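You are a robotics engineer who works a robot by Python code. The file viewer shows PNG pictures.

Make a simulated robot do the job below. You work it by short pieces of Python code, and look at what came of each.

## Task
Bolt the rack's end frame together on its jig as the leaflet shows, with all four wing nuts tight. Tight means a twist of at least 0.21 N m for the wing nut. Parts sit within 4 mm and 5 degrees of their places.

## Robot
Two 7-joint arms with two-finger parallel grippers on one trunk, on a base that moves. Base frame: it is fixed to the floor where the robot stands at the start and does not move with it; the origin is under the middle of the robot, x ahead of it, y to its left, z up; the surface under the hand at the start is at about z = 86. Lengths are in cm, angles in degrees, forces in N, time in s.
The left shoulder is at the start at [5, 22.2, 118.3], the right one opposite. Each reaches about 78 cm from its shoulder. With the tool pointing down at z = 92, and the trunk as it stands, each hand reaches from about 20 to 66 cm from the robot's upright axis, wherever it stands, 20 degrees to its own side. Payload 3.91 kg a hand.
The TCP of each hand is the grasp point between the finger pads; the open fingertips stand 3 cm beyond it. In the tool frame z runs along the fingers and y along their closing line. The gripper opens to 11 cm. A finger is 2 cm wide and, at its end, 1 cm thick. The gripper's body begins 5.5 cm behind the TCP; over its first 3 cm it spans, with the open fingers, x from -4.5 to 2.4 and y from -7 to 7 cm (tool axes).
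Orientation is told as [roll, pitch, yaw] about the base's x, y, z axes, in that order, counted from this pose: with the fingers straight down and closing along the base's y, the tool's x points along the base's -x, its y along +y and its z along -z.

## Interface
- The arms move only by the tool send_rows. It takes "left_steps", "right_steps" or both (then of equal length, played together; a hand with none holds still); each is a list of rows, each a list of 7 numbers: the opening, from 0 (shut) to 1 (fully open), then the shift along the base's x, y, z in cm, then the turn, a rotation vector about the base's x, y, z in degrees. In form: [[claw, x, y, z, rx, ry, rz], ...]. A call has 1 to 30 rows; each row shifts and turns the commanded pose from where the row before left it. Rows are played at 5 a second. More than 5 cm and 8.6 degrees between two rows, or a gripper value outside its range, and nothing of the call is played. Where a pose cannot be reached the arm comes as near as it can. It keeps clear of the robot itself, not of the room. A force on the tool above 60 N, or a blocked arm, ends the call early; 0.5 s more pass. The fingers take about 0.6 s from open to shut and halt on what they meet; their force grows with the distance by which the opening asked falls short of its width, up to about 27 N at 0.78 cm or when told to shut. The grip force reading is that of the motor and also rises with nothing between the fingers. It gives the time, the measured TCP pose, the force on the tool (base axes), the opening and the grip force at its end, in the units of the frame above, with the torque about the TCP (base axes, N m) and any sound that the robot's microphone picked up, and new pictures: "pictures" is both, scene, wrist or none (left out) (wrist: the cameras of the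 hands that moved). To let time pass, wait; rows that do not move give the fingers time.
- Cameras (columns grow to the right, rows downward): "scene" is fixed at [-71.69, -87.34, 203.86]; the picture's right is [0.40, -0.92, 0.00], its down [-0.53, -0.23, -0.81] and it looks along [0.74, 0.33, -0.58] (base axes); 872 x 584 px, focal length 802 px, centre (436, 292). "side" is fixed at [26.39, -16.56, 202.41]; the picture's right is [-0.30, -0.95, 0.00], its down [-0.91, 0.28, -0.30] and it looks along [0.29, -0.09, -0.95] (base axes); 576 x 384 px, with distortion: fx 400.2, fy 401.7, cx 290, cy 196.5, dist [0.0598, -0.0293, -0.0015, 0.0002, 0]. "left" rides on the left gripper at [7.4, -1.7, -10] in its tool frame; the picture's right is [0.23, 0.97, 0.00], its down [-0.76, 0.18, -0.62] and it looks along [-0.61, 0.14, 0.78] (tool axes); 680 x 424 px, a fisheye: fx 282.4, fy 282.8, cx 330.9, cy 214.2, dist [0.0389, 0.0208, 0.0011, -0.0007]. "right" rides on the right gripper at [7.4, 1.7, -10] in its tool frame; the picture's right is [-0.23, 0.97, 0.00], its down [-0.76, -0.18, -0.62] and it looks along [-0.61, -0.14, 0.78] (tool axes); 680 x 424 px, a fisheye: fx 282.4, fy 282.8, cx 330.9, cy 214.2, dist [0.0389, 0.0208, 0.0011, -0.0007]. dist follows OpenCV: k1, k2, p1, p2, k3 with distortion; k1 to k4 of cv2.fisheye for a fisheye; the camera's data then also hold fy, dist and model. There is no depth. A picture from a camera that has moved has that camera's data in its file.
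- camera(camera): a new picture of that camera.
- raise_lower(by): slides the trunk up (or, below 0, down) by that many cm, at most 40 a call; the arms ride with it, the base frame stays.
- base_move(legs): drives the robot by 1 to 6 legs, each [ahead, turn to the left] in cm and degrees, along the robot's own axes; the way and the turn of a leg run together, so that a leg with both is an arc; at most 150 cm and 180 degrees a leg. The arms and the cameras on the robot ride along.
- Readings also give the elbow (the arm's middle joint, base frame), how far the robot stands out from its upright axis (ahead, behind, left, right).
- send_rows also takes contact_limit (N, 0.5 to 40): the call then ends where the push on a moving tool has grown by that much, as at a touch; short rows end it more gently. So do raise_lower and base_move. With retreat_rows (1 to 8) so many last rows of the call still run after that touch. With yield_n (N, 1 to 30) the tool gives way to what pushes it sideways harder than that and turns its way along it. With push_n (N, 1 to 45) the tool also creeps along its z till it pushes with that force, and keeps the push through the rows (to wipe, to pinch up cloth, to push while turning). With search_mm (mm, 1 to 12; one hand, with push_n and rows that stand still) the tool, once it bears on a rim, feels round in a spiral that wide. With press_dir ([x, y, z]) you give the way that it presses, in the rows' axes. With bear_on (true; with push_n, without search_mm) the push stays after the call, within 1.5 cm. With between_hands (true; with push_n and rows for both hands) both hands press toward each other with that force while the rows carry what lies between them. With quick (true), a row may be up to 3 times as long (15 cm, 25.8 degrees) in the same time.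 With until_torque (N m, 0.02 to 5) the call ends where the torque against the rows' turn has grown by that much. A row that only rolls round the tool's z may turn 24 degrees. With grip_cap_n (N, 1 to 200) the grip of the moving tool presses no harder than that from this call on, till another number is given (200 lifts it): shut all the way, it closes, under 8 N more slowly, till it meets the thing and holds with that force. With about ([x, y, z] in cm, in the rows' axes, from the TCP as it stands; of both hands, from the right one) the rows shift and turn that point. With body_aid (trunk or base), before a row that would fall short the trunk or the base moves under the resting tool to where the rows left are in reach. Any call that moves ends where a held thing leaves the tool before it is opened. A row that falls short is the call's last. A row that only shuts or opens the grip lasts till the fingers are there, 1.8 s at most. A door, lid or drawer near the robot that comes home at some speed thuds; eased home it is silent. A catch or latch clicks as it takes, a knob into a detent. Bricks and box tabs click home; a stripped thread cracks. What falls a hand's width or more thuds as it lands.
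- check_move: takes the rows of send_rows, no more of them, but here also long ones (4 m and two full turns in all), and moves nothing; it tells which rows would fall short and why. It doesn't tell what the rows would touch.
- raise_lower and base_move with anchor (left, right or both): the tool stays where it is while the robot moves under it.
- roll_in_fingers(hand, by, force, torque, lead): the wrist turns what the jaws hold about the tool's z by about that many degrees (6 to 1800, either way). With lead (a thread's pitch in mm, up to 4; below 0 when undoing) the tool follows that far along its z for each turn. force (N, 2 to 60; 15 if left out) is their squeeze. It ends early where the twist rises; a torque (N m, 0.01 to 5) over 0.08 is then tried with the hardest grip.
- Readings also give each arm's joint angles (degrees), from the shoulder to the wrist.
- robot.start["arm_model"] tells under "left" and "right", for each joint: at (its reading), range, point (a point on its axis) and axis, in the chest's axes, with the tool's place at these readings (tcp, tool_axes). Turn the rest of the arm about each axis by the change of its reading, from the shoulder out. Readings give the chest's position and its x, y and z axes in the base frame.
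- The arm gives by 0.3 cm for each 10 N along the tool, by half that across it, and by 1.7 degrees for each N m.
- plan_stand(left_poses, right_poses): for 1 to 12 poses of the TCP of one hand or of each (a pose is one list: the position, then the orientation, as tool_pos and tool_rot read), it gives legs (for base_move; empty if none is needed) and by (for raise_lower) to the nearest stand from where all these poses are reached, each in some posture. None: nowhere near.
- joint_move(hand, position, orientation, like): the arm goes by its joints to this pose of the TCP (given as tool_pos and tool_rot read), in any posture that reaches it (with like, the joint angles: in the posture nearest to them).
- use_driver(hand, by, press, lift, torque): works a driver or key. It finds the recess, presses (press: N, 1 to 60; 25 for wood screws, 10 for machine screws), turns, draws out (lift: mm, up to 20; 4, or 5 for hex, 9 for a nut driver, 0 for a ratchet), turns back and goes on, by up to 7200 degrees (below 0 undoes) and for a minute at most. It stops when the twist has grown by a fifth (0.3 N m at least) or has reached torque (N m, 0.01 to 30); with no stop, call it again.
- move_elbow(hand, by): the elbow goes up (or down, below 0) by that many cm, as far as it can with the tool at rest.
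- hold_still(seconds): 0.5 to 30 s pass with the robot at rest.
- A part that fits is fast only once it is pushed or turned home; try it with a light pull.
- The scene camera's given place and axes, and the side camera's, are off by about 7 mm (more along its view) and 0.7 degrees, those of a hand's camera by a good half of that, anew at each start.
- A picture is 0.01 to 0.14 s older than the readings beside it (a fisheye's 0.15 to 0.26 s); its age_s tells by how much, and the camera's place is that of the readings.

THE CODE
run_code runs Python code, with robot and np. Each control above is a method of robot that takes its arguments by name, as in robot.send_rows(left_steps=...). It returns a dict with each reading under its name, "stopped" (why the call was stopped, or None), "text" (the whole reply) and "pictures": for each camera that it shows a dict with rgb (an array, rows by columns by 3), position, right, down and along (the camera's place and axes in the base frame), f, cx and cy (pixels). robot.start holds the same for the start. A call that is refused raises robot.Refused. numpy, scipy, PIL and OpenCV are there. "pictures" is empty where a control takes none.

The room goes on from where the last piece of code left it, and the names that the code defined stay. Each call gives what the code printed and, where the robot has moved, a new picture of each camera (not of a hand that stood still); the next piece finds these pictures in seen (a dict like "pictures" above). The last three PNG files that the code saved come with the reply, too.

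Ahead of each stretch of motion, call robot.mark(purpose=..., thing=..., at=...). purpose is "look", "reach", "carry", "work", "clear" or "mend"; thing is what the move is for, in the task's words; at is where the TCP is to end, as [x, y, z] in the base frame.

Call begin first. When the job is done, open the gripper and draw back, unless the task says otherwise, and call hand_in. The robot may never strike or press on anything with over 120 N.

Request:
begin()

```text
The code runs in /workdir/runs/start0.
t: 0.0
left_tool_pos: [40.35, -0.37, 119.29]
left_tool_rot: [-0.1, 0.0, 0.1]
left_wrist_force: [0.0, 0.1, 0.7]
left_moment: [-0.02, -0.01, -0.02]
left_grip_width: 11.01
left_grip_force: 0.0
left_joint angles: [122.0, 11.5, -93.2, 82.9, 120.8, -97.0, 72.4]
left_elbow: [30.2, 26.29, 133.95]
right_tool_pos: [30.24, -35.53, 112.92]
right_tool_rot: [-0.2, 0.0, 0.0]
right_wrist_force: [0.2, 0.8, 0.3]
right_moment: [-0.01, -0.03, 0.01]
right_grip_width: 10.98
right_grip_force: 0.1
right_joint angles: [-9.4, 99.2, 34.0, 122.8, -68.6, 105.1, -140.8]
right_elbow: [7.5, -51.4, 123.69]
trunk travel left (down, up): [-42.5, 5.7]
robot x, y, heading: [-0.11, -0.1, -0.2]
stands out: [44.9, 29.3, 32.0, 58.1]
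chest position: [-0.04, -0.02, 118.39]
chest axes: [[1.0, 0.0, 0.0], [0.0, 1.0, 0.0], [0.0, 0.0, 1.0]]
at 0 s; pictures: scene, right, left, side
```

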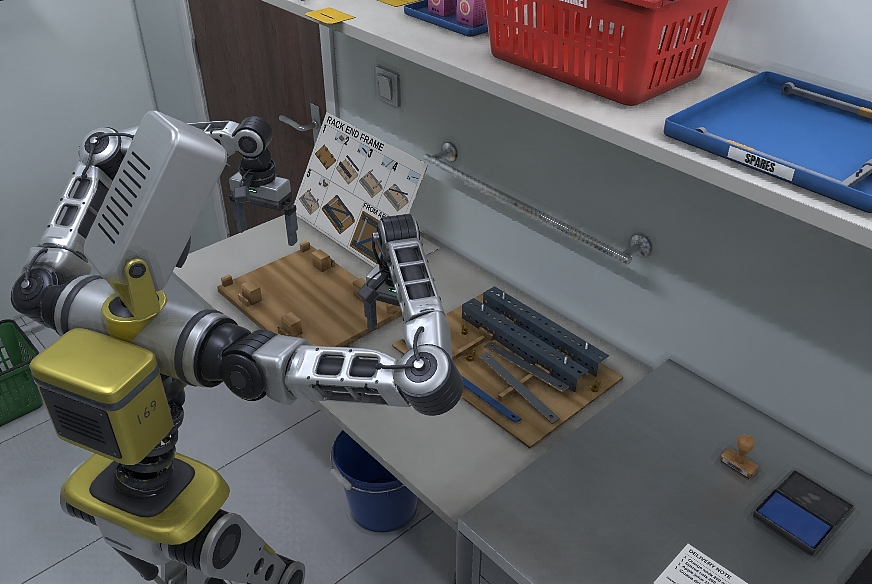

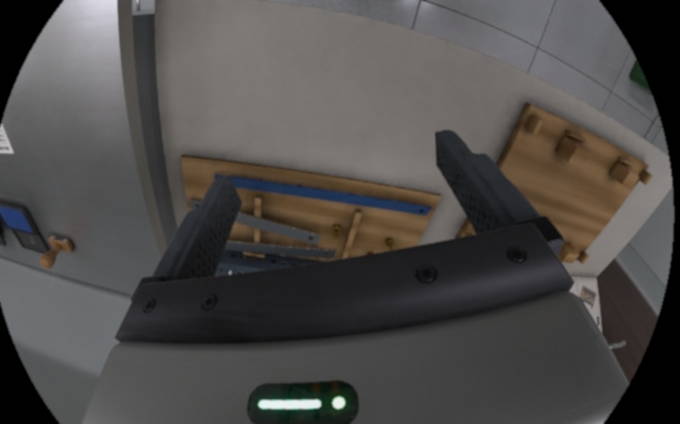

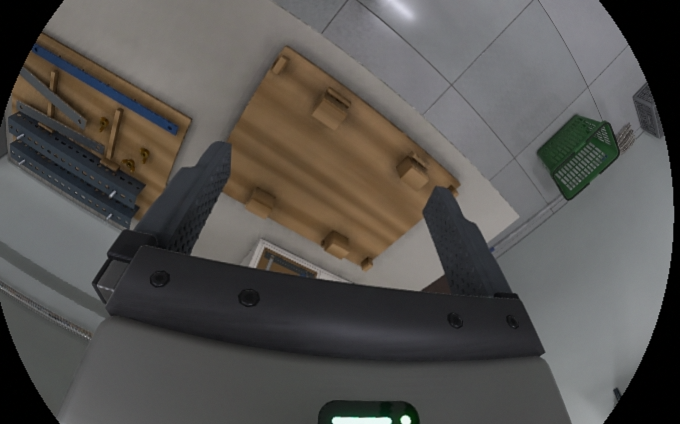

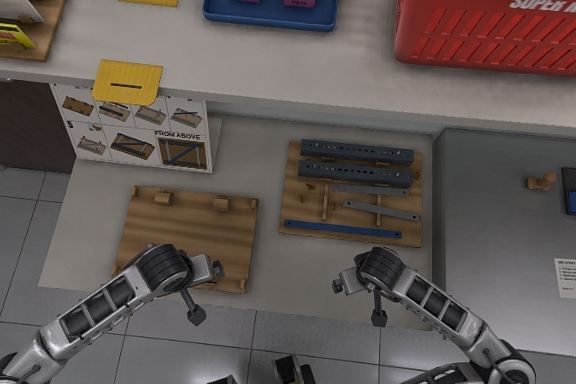

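```python
from PIL import Image
import cv2, os
print(os.getcwd())
P=robot.start['pictures']
for k,v in P.items():
    print(k,{a:(b if a!='rgb' else b.shape) for a,b in v.items()})
def crop(img,x0,y0,x1,y1,s,name):
    im=Image.fromarray(img[y0:y1,x0:x1]).resize((int((x1-x0)*s),int((y1-y0)*s)),Image.BICUBIC); im.save(name)
crop(P['scene']['rgb'],285,100,445,280,6,'a.png')
crop(P['side']['rgb'],50,70,230,185,7,'b.png')
crop(P['side']['rgb'],265,125,440,260,7,'c.png')
print(robot.start.keys())
print(robot.start['arm_model'])
```

```text
/workdir/runs/start0
scene {'position': array([-71.69, -87.34, 203.86]), 'right': array([ 0.4003, -0.9164,  0.    ]), 'down': array([-0.5346, -0.2335, -0.8122]), 'along': array([ 0.7443,  0.3251, -0.5834]), 'f': 802.3, 'cx': 436.0, 'cy': 292.0, 'age_s': 0.042, 'rgb': (584, 872, 3)}
right {'position': array([ 22.95, -33.58, 122.91]), 'right': array([ 0.2282,  0.9736, -0.001 ]), 'down': array([ 0.7617, -0.1779,  0.6229]), 'along': array([ 0.6063, -0.143 , -0.7823]), 'f': 282.4, 'cx': 330.9, 'cy': 214.2, 'fy': 282.8, 'dist': array([ 0.0389,  0.0208,  0.0011, -0.0007]), 'model': 'fisheye', 'age_s': 0.211, 'rgb': (424, 680, 3)}
left {'position': array([ 32.92,  -2.23, 129.5 ]), 'right': array([-0.2288,  0.9735, -0.0015]), 'down': array([0.7612, 0.1799, 0.623 ]), 'along': array([ 0.6067,  0.1414, -0.7822]), 'f': 282.4, 'cx': 330.9, 'cy': 214.2, 'fy': 282.8, 'dist': array([ 0.0389,  0.0208,  0.0011, -0.0007]), 'model': 'fisheye', 'age_s': 0.212, 'rgb': (424, 680, 3)}
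side {'position': array([ 26.39, -16.56, 202.41]), 'right': array([-0.2978, -0.9546,  0.    ]), 'down': array([-0.9101,  0.284 , -0.3017]), 'along': array([ 0.288 , -0.0899, -0.9534]), 'f': 400.2, 'cx': 290.0, 'cy': 196.5, 'fy': 401.7, 'dist': array([ 0.0598, -0.0293, -0.0015,  0.0002,  0.    ]), 'model': 'radial', 'age_s': 0.037, 'rgb': (384, 576, 3)}
dict_keys(['stopped', 'text', 't', 'left_tool_pos', 'left_tool_rot', 'left_wrist_force', 'left_moment', 'left_grip_width', 'left_grip_force', 'left_joint angles', 'left_elbow', 'right_tool_pos', 'right_tool_rot', 'right_wrist_force', 'right_moment', 'right_grip_width', 'right_grip_force', 'right_joint angles', 'right_elbow', 'trunk travel left (down, up)', 'robot x, y, heading', 'stands out', 'chest position', 'chest axes', 'pictures', 'arm_model'])
{'left': {'at': [122.05, 11.49, -93.25, 82.87, 120.84, -96.96, 72.45], 'range': [[-66.0, 170.0], [-23.0, 147.0], [-147.0, 147.0], [2.0, 144.0], [-164.0, 164.0], [-115.0, 115.0], [-172.0, 172.0]], 'point': [[5.0, 15.78, 0.0], [5.0, 22.22, 0.0], [12.42, 24.0, 4.64], [30.12, 26.2, 15.59], [34.48, 18.12, 17.73], [40.36, -0.41, 20.11], [40.36, -0.41, 14.61]], 'axis': [[0.0, -1.0, 0.0], [-0.5306, 0.0, 0.8476], [-0.8306, -0.1993, -0.52], [0.5202, 0.0555, -0.8522], [-0.3003, 0.9461, -0.1217], [-0.9531, -0.3026, -0.0001], [-0.0002, 0.0004, 1.0]], 'slides': [False, False, False, False, False, False, False], 'tcp': [40.37, -0.42, 1.11], 'tool_axes': [[-1.0, -0.001, -0.0002], [-0.001, 1.0, -0.0004], [0.0002, -0.0004, -1.0]]}, 'right': {'at': [-9.44, 99.18, 34.01, 122.84, -68.57, 105.05, -140.81], 'range': [[-66.0, 170.0], [-23.0, 147.0], [-147.0, 147.0], [2.0, 144.0], [-164.0, 164.0], [-115.0, 115.0], [-172.0, 172.0]], 'point': [[5.0, -15.78, 0.0], [5.0, -22.22, 0.0], [5.23, -31.04, 1.4],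 [7.59, -51.42, 5.5], [15.53, -47.36, 8.59], [30.19, -35.41, 13.64], [30.19, -35.42, 8.14]], 'axis': [[0.0, -1.0, 0.0], [-0.9865, 0.0, 0.1639], [0.0261, -0.9872, 0.1573], [-0.4176, 0.1322, 0.899], [0.7489, 0.6103, 0.2581], [-0.6316, 0.7753, -0.001], [-0.0007, -0.0018, -1.0]], 'slides': [False, False, False, False, False, False, False], 'tcp': [30.18, -35.44, -5.36], 'tool_axes': [[-1.0, 0.0004, 0.0007], [0.0004, 1.0, -0.0018], [-0.0007, -0.0018, -1.0]]}}
at 0 s; pictures: a.png, b.png, c.png
```

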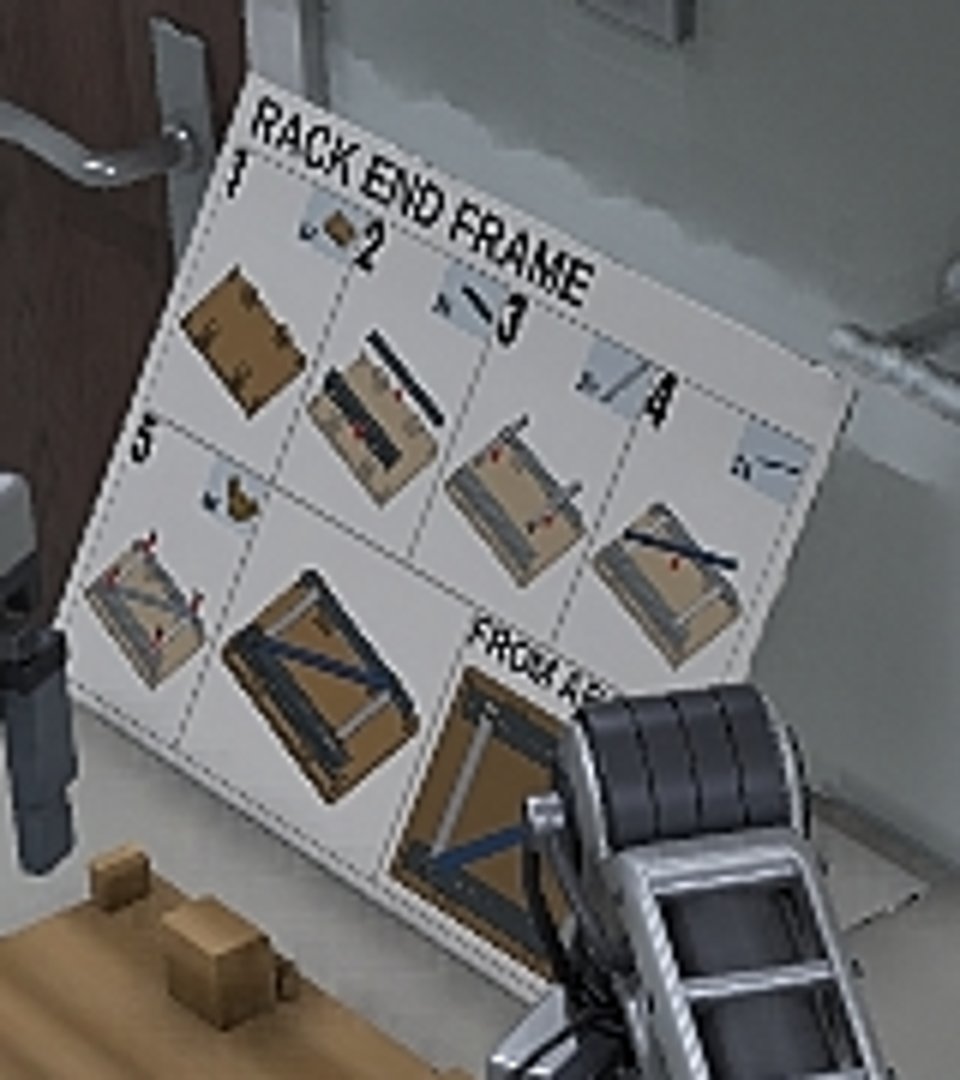

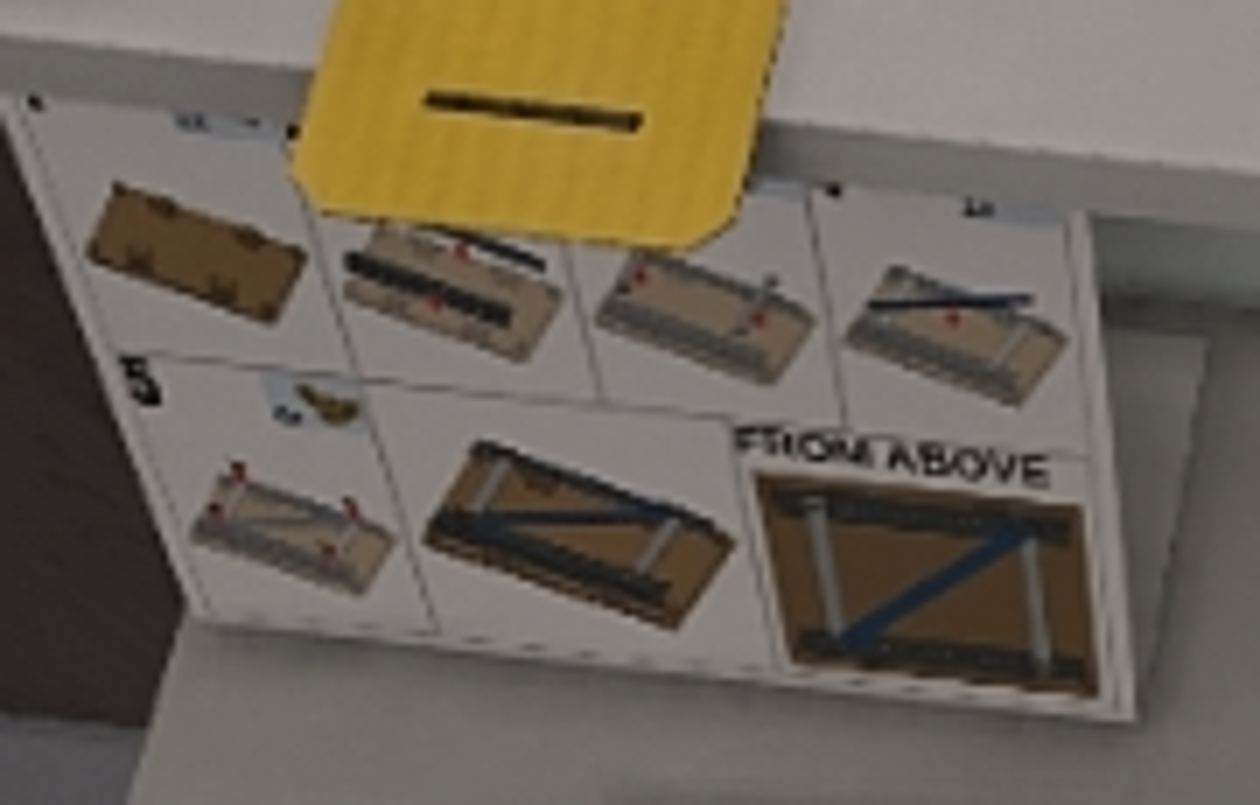

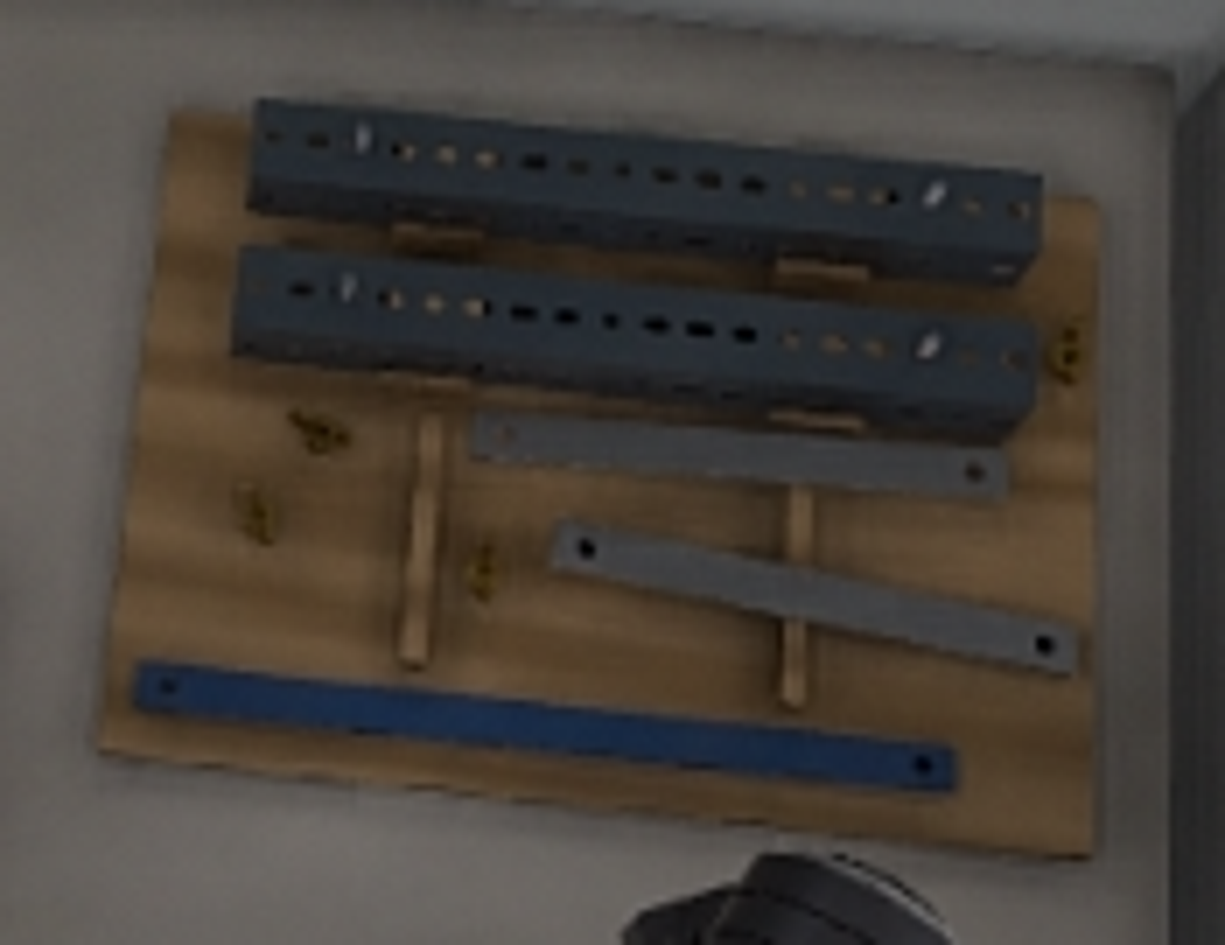

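```python
crop(P['scene']['rgb'],385,270,635,455,5,'a.png')
crop(P['scene']['rgb'],205,230,405,370,6,'b.png')
crop(P['left']['rgb'],210,30,480,290,4.5,'c.png')
```

```text
at 0 s; pictures: a.png, b.png, c.png
```

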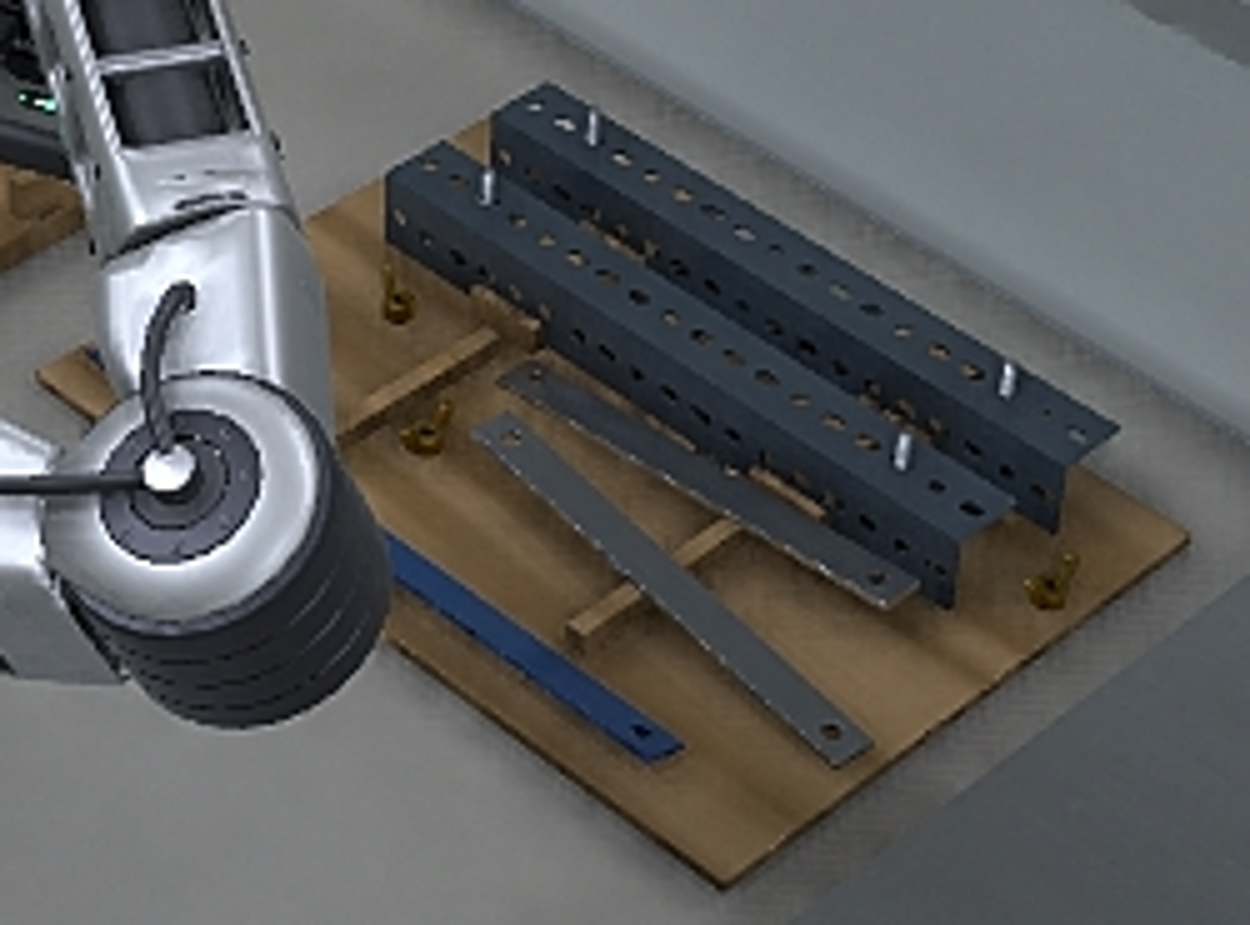

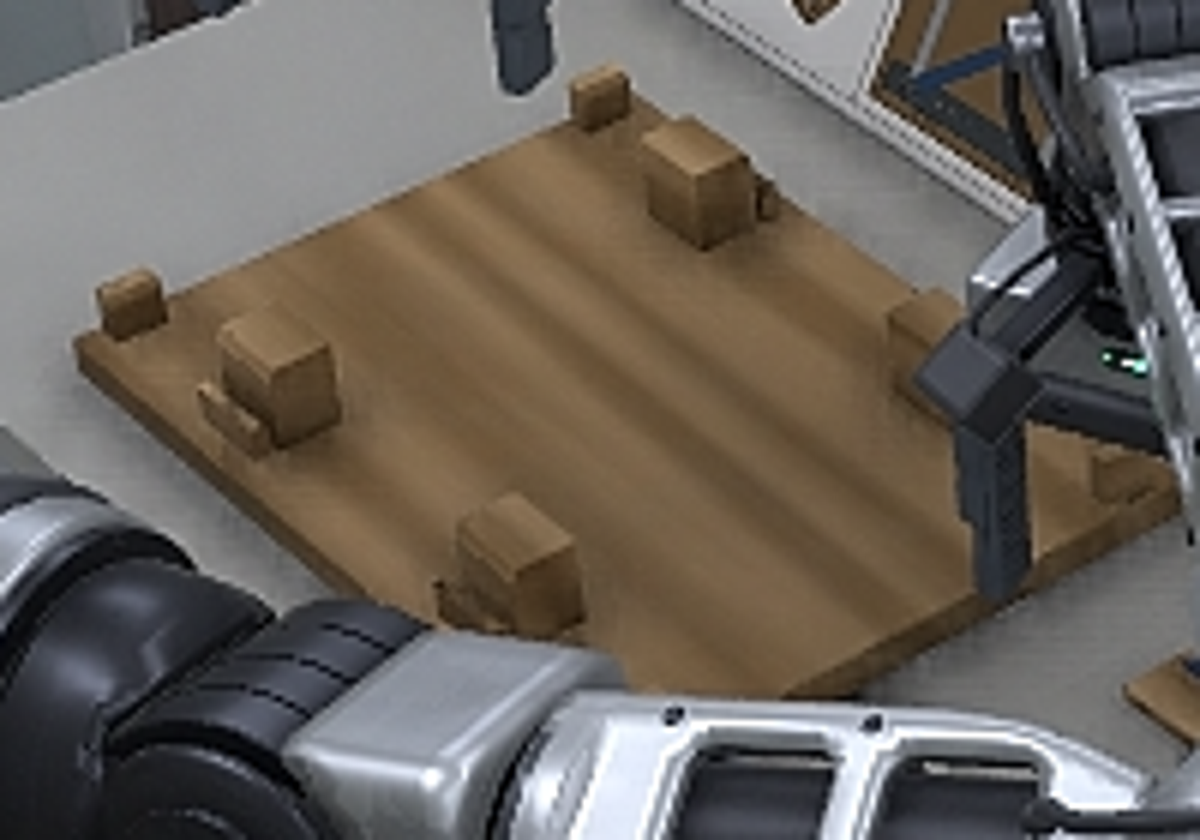

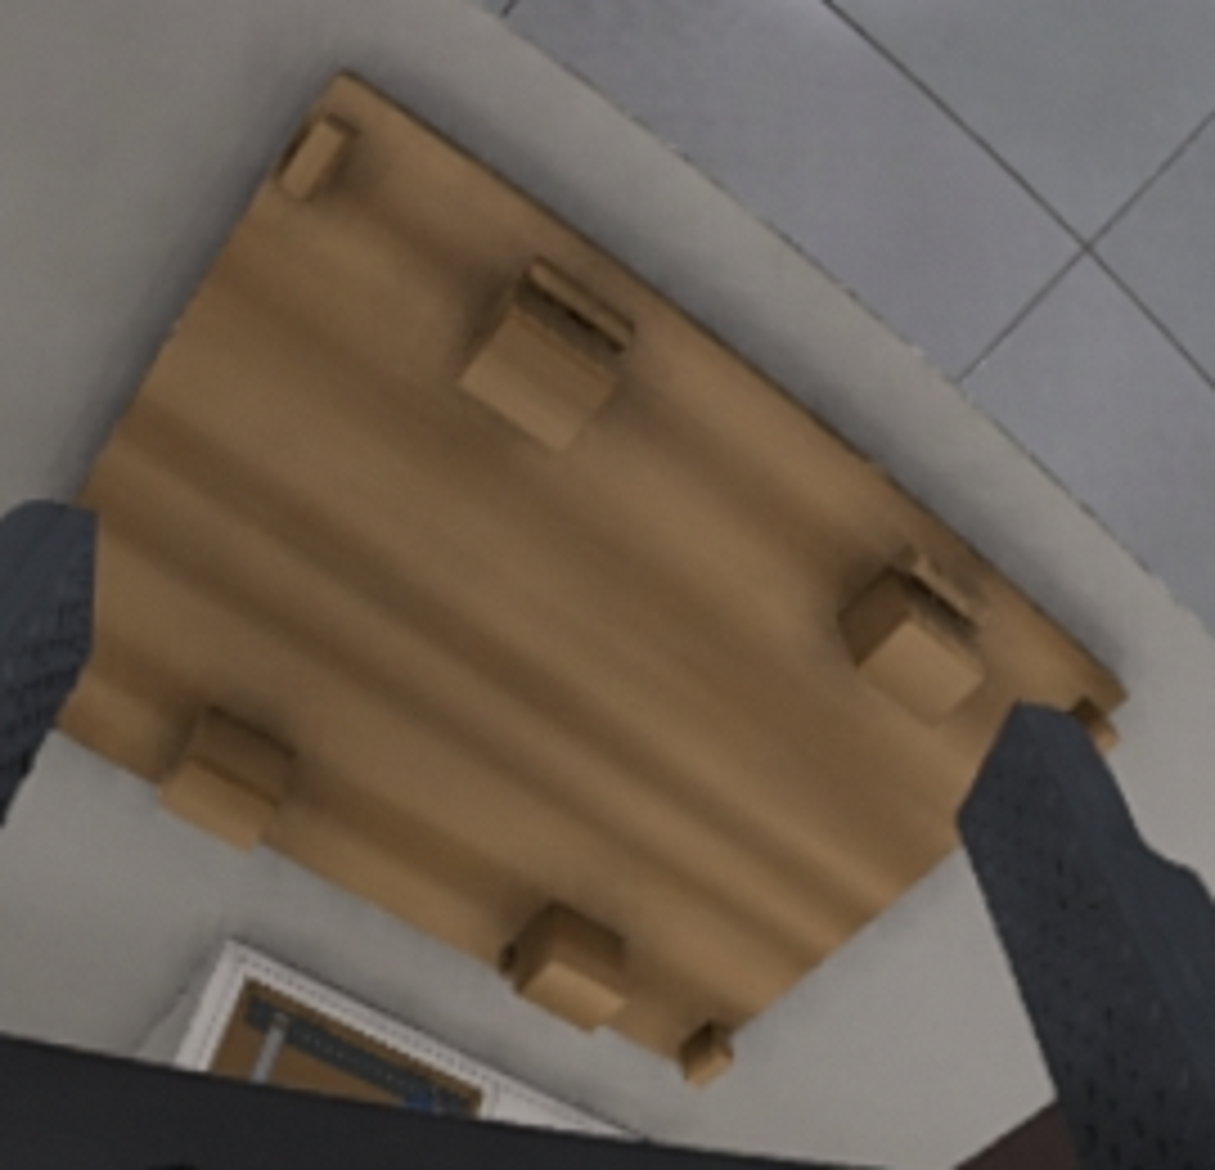

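```python
crop(P['left']['rgb'],0,20,210,240,5.5,'a.png')
crop(P['right']['rgb'],170,140,450,290,5,'b.png')
crop(P['side']['rgb'],100,170,270,305,7,'c.png')
```

```text
at 0 s; pictures: a.png, b.png, c.png
```

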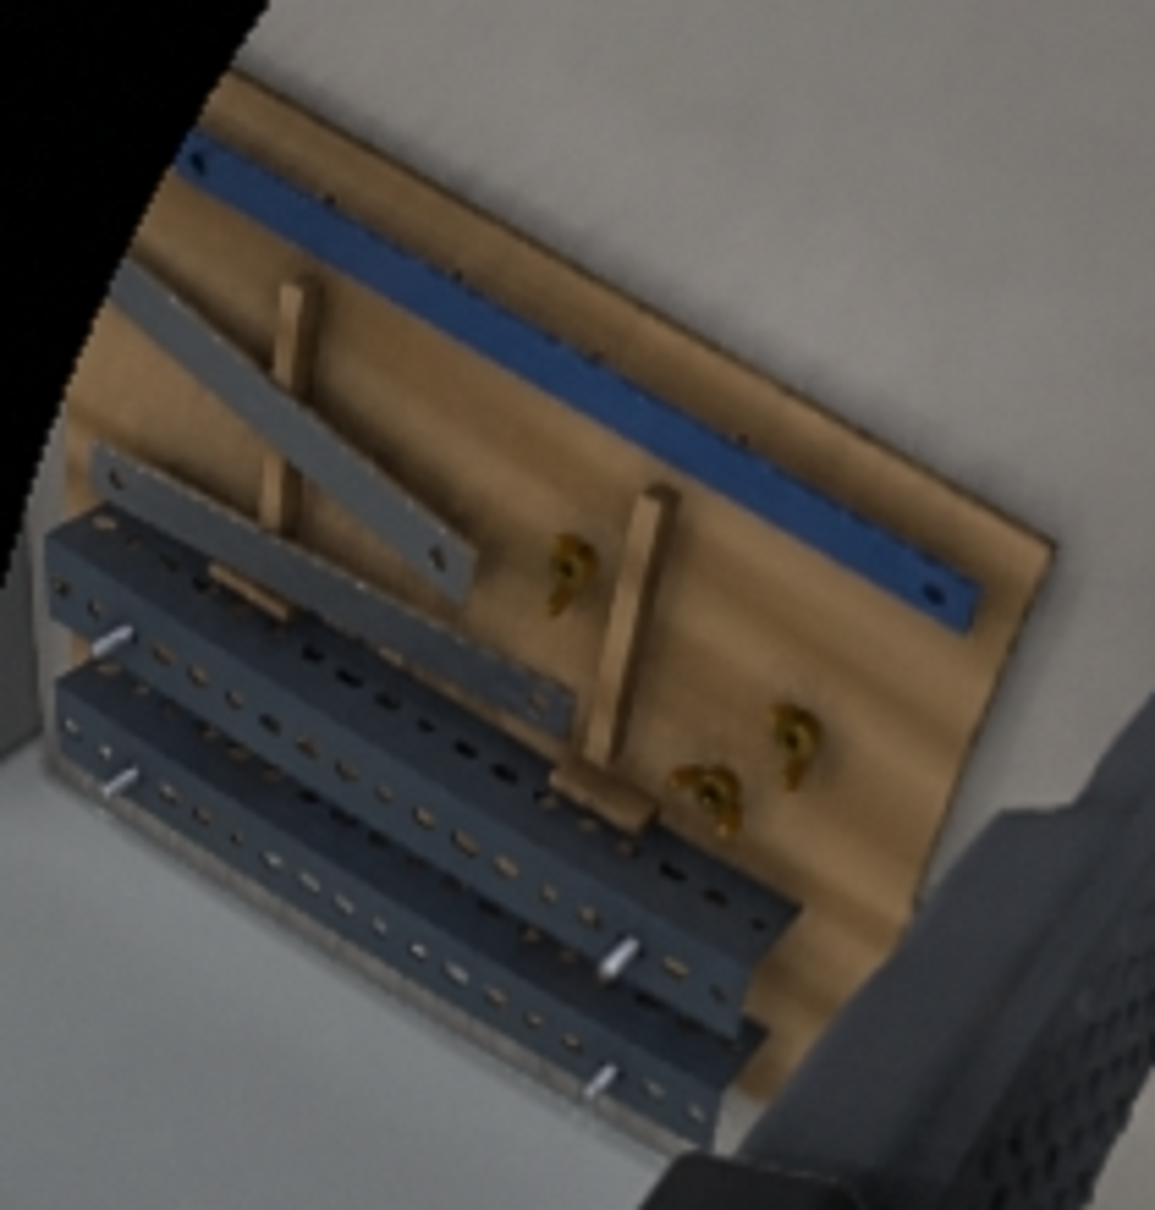

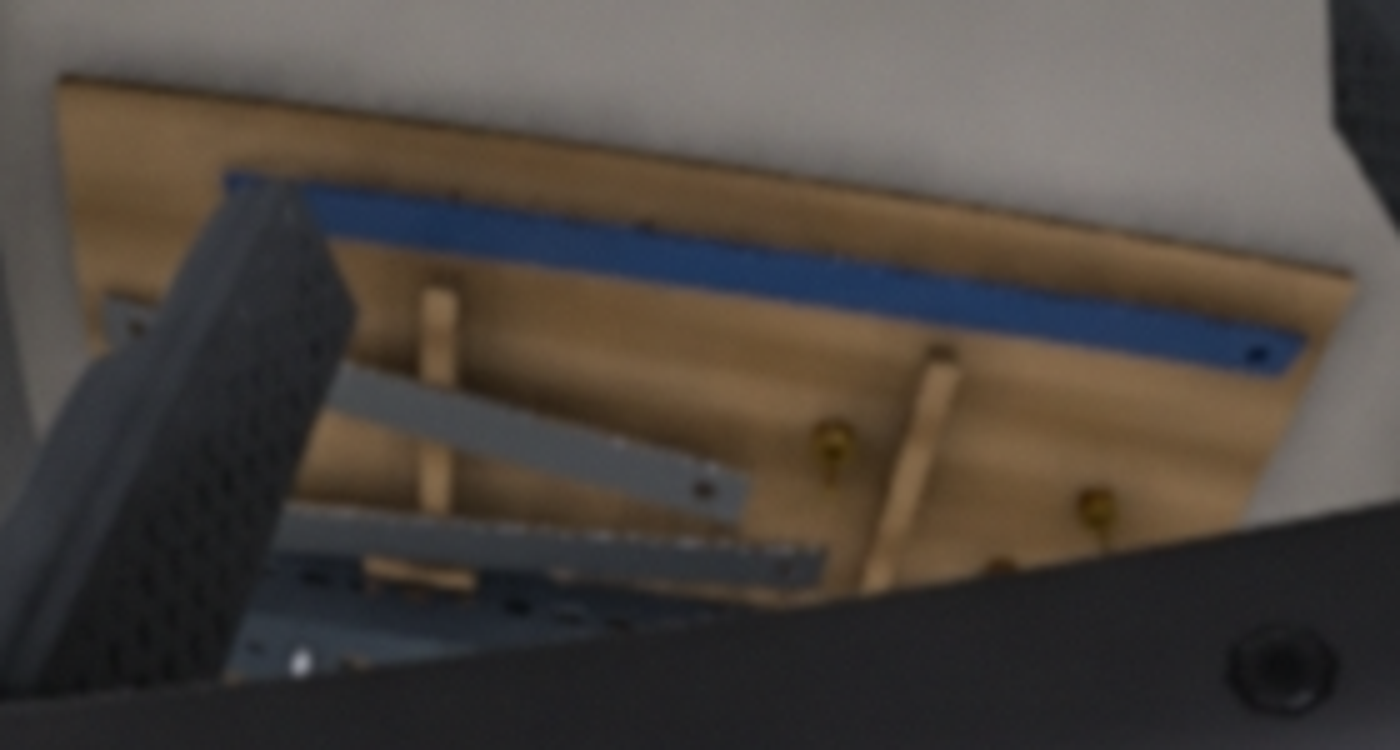

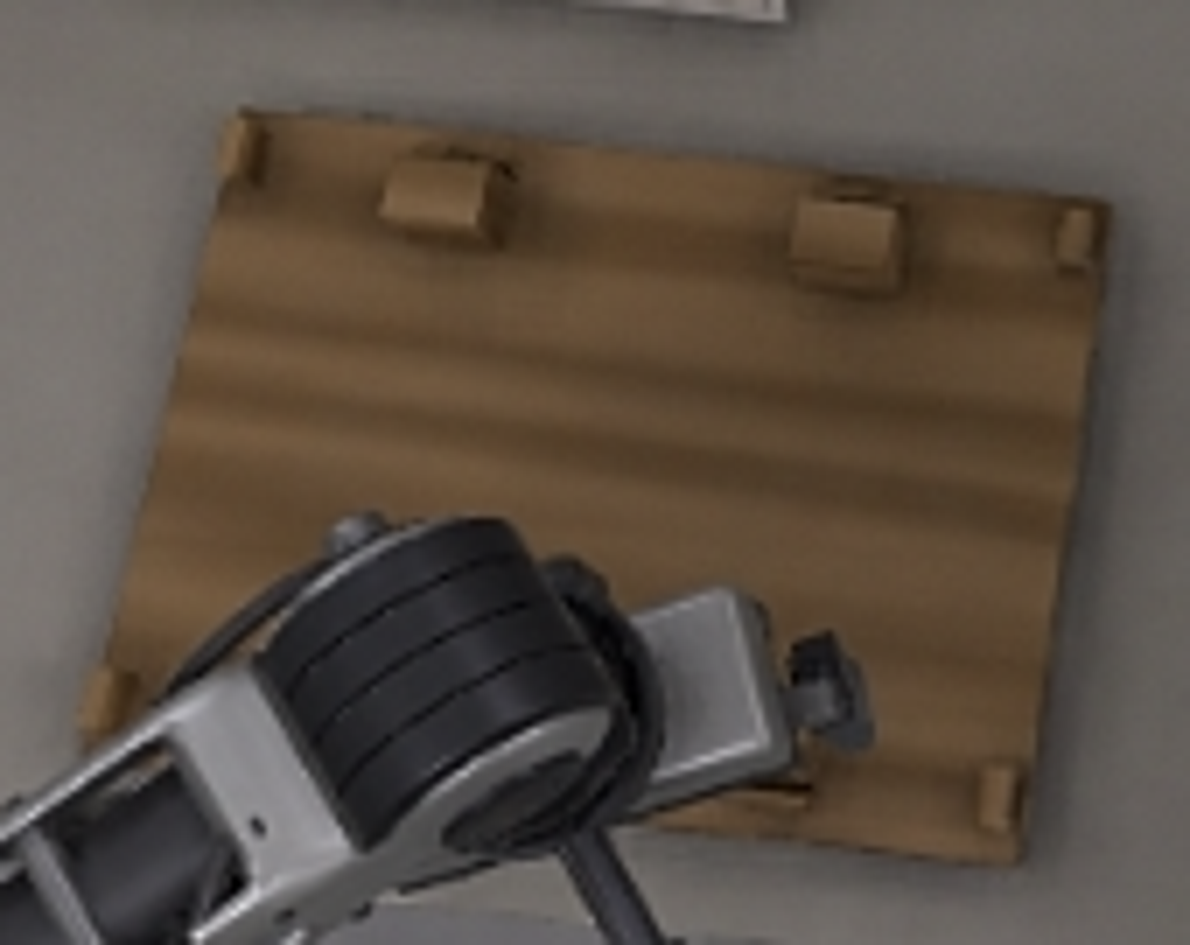

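```python
from scipy.spatial.transform import Rotation as Rot
from scipy.optimize import least_squares
import copy
def camR(c):
    R=np.array([c['right'],c['down'],c['along']],float)
    U,_,Vt=np.linalg.svd(R); return U@Vt
def proj(c,X):
    X=np.atleast_2d(np.array(X,float)); Q=(X-c['position'])@camR(c).T
    m=c.get('model'); fy=c.get('fy',c['f'])
    if m=='fisheye':
        r=np.hypot(Q[:,0],Q[:,1]); th=np.arctan2(r,Q[:,2]); k=c['dist']
        td=th*(1+k[0]*th**2+k[1]*th**4+k[2]*th**6+k[3]*th**8)
        x=Q[:,0]/np.maximum(r,1e-9)*td; y=Q[:,1]/np.maximum(r,1e-9)*td
    else:
        x=Q[:,0]/Q[:,2]; y=Q[:,1]/Q[:,2]
        if m=='radial':
            k1,k2,p1,p2,k3=c['dist']; r2=x*x+y*y; d=1+k1*r2+k2*r2*r2+k3*r2**3
            x,y=x*d+2*p1*x*y+p2*(r2+2*x*x), y*d+p1*(r2+2*y*y)+2*p2*x*y
    return np.stack([c['f']*x+c['cx'],fy*y+c['cy']],1)
def ray(c,uv):
    m=c.get('model'); fy=c.get('fy',c['f'])
    x=(uv[0]-c['cx'])/c['f']; y=(uv[1]-c['cy'])/fy
    if m=='fisheye':
        td=np.hypot(x,y); k=c['dist']; th=td
        for _ in range(30): th=td/(1+k[0]*th**2+k[1]*th**4+k[2]*th**6+k[3]*th**8)
        d=np.array([x/max(td,1e-9)*np.sin(th),y/max(td,1e-9)*np.sin(th),np.cos(th)])
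    else:
        if m=='radial':
            k1,k2,p1,p2,k3=c['dist']; x0,y0=x,y
            for _ in range(30):
                r2=x*x+y*y; dd=1+k1*r2+k2*r2*r2+k3*r2**3
                x=(x0-2*p1*x*y-p2*(r2+2*x*x))/dd; y=(y0-p1*(r2+2*y*y)-2*p2*x*y)/dd
        d=np.array([x,y,1.]); d/=np.linalg.norm(d)
    return camR(c).T@d
def onz(c,uv,z):
    d=ray(c,uv); return c['position']+d*(z-c['position'][2])/d[2]
def tri(obs):
    A=np.zeros((3,3));b=np.zeros(3)
    for c,uv in obs:
        d=ray(c,uv);M=np.eye(3)-np.outer(d,d);A+=M;b+=M@c['position']
    X=np.linalg.solve(A,b)
    return X,[np.round(proj(c,X)[0]-uv,1) for c,uv in obs]
def avgcam(name,n=8):
    acc=[]
    for i in range(n):
        r=robot.camera(camera=name); c=r['pictures'][name]; acc.append(c['rgb'].astype(float))
    c=dict(c); c['rgb']=np.clip(np.mean(acc,0),0,255).astype(np.uint8); c['_sd']=np.std(acc,0).mean(); return c
A0={k:avgcam(k) for k in ['scene','side','left','right']}
for k in A0: print(k,A0[k]['_sd'],A0[k]['position'],A0[k]['along'])
def zoom(c,x0,y0,x1,y1,s,name,gamma=0.75,pts=None,grid=10):
    img=c['rgb'][y0:y1,x0:x1].astype(float)/255
    img=(img**gamma*255).astype(np.uint8)
    im=cv2.resize(img,None,fx=s,fy=s,interpolation=cv2.INTER_CUBIC)
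    if pts is not None:
        for p in np.atleast_2d(pts):
            cv2.circle(im,(int(round((p[0]-x0)*s)),int(round((p[1]-y0)*s))),2,(255,0,0),-1)
    Image.fromarray(im).save(name)
zoom(A0['scene'],385,270,635,455,5,'a.png')
zoom(A0['side'],265,125,440,260,7,'b.png')
zoom(A0['left'],0,20,210,240,5,'c.png')
```

```text
scene 0.7106082641754958 [-71.69 -87.34 203.86] [ 0.7443  0.3251 -0.5834]
side 0.690322645010827 [ 26.39 -16.56 202.41] [ 0.288  -0.0899 -0.9534]
left 3.132369910036672 [ 32.92  -2.23 129.5 ] [ 0.6067  0.1414 -0.7822]
right 4.202897662173539 [ 22.95 -33.58 122.91] [ 0.6063 -0.143  -0.7823]
at 0 s; pictures: a.png, b.png, c.png
```

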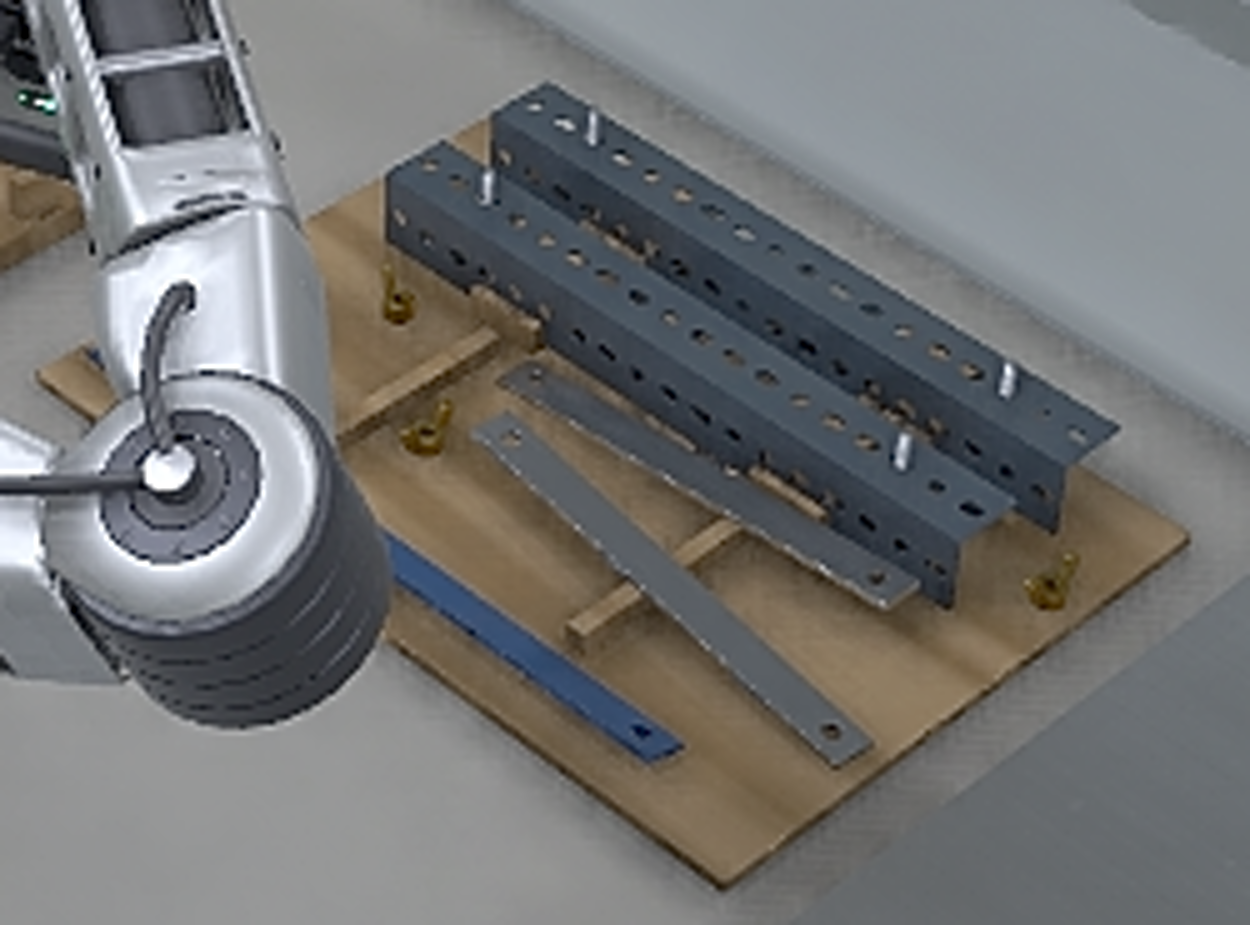

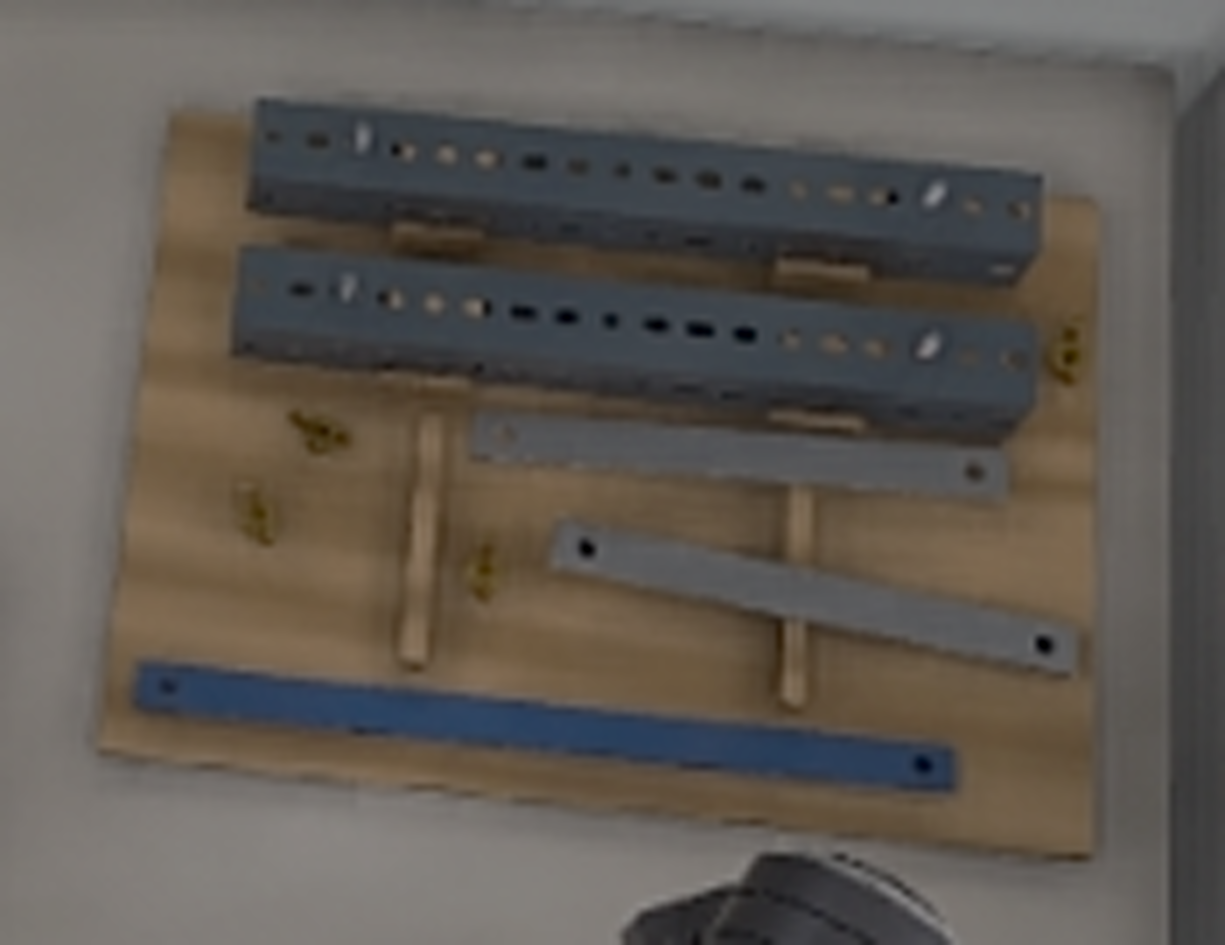

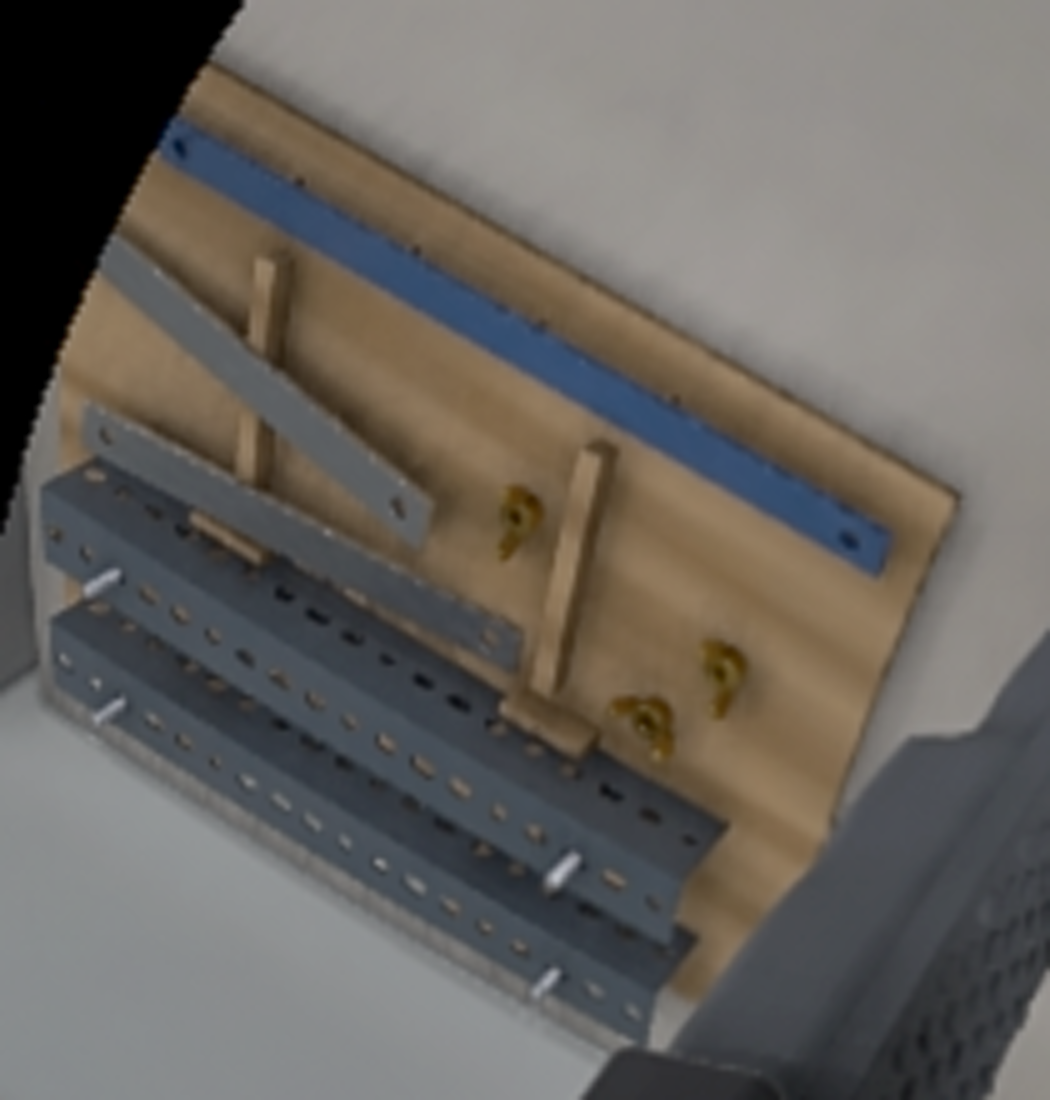

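```python
zoom(A0['scene'],210,235,350,345,9,'a.png')
zoom(A0['left'],260,35,390,145,9,'b.png')
zoom(A0['left'],310,140,470,280,8,'c.png')
```

```text
at 0 s; pictures: a.png, b.png, c.png
```

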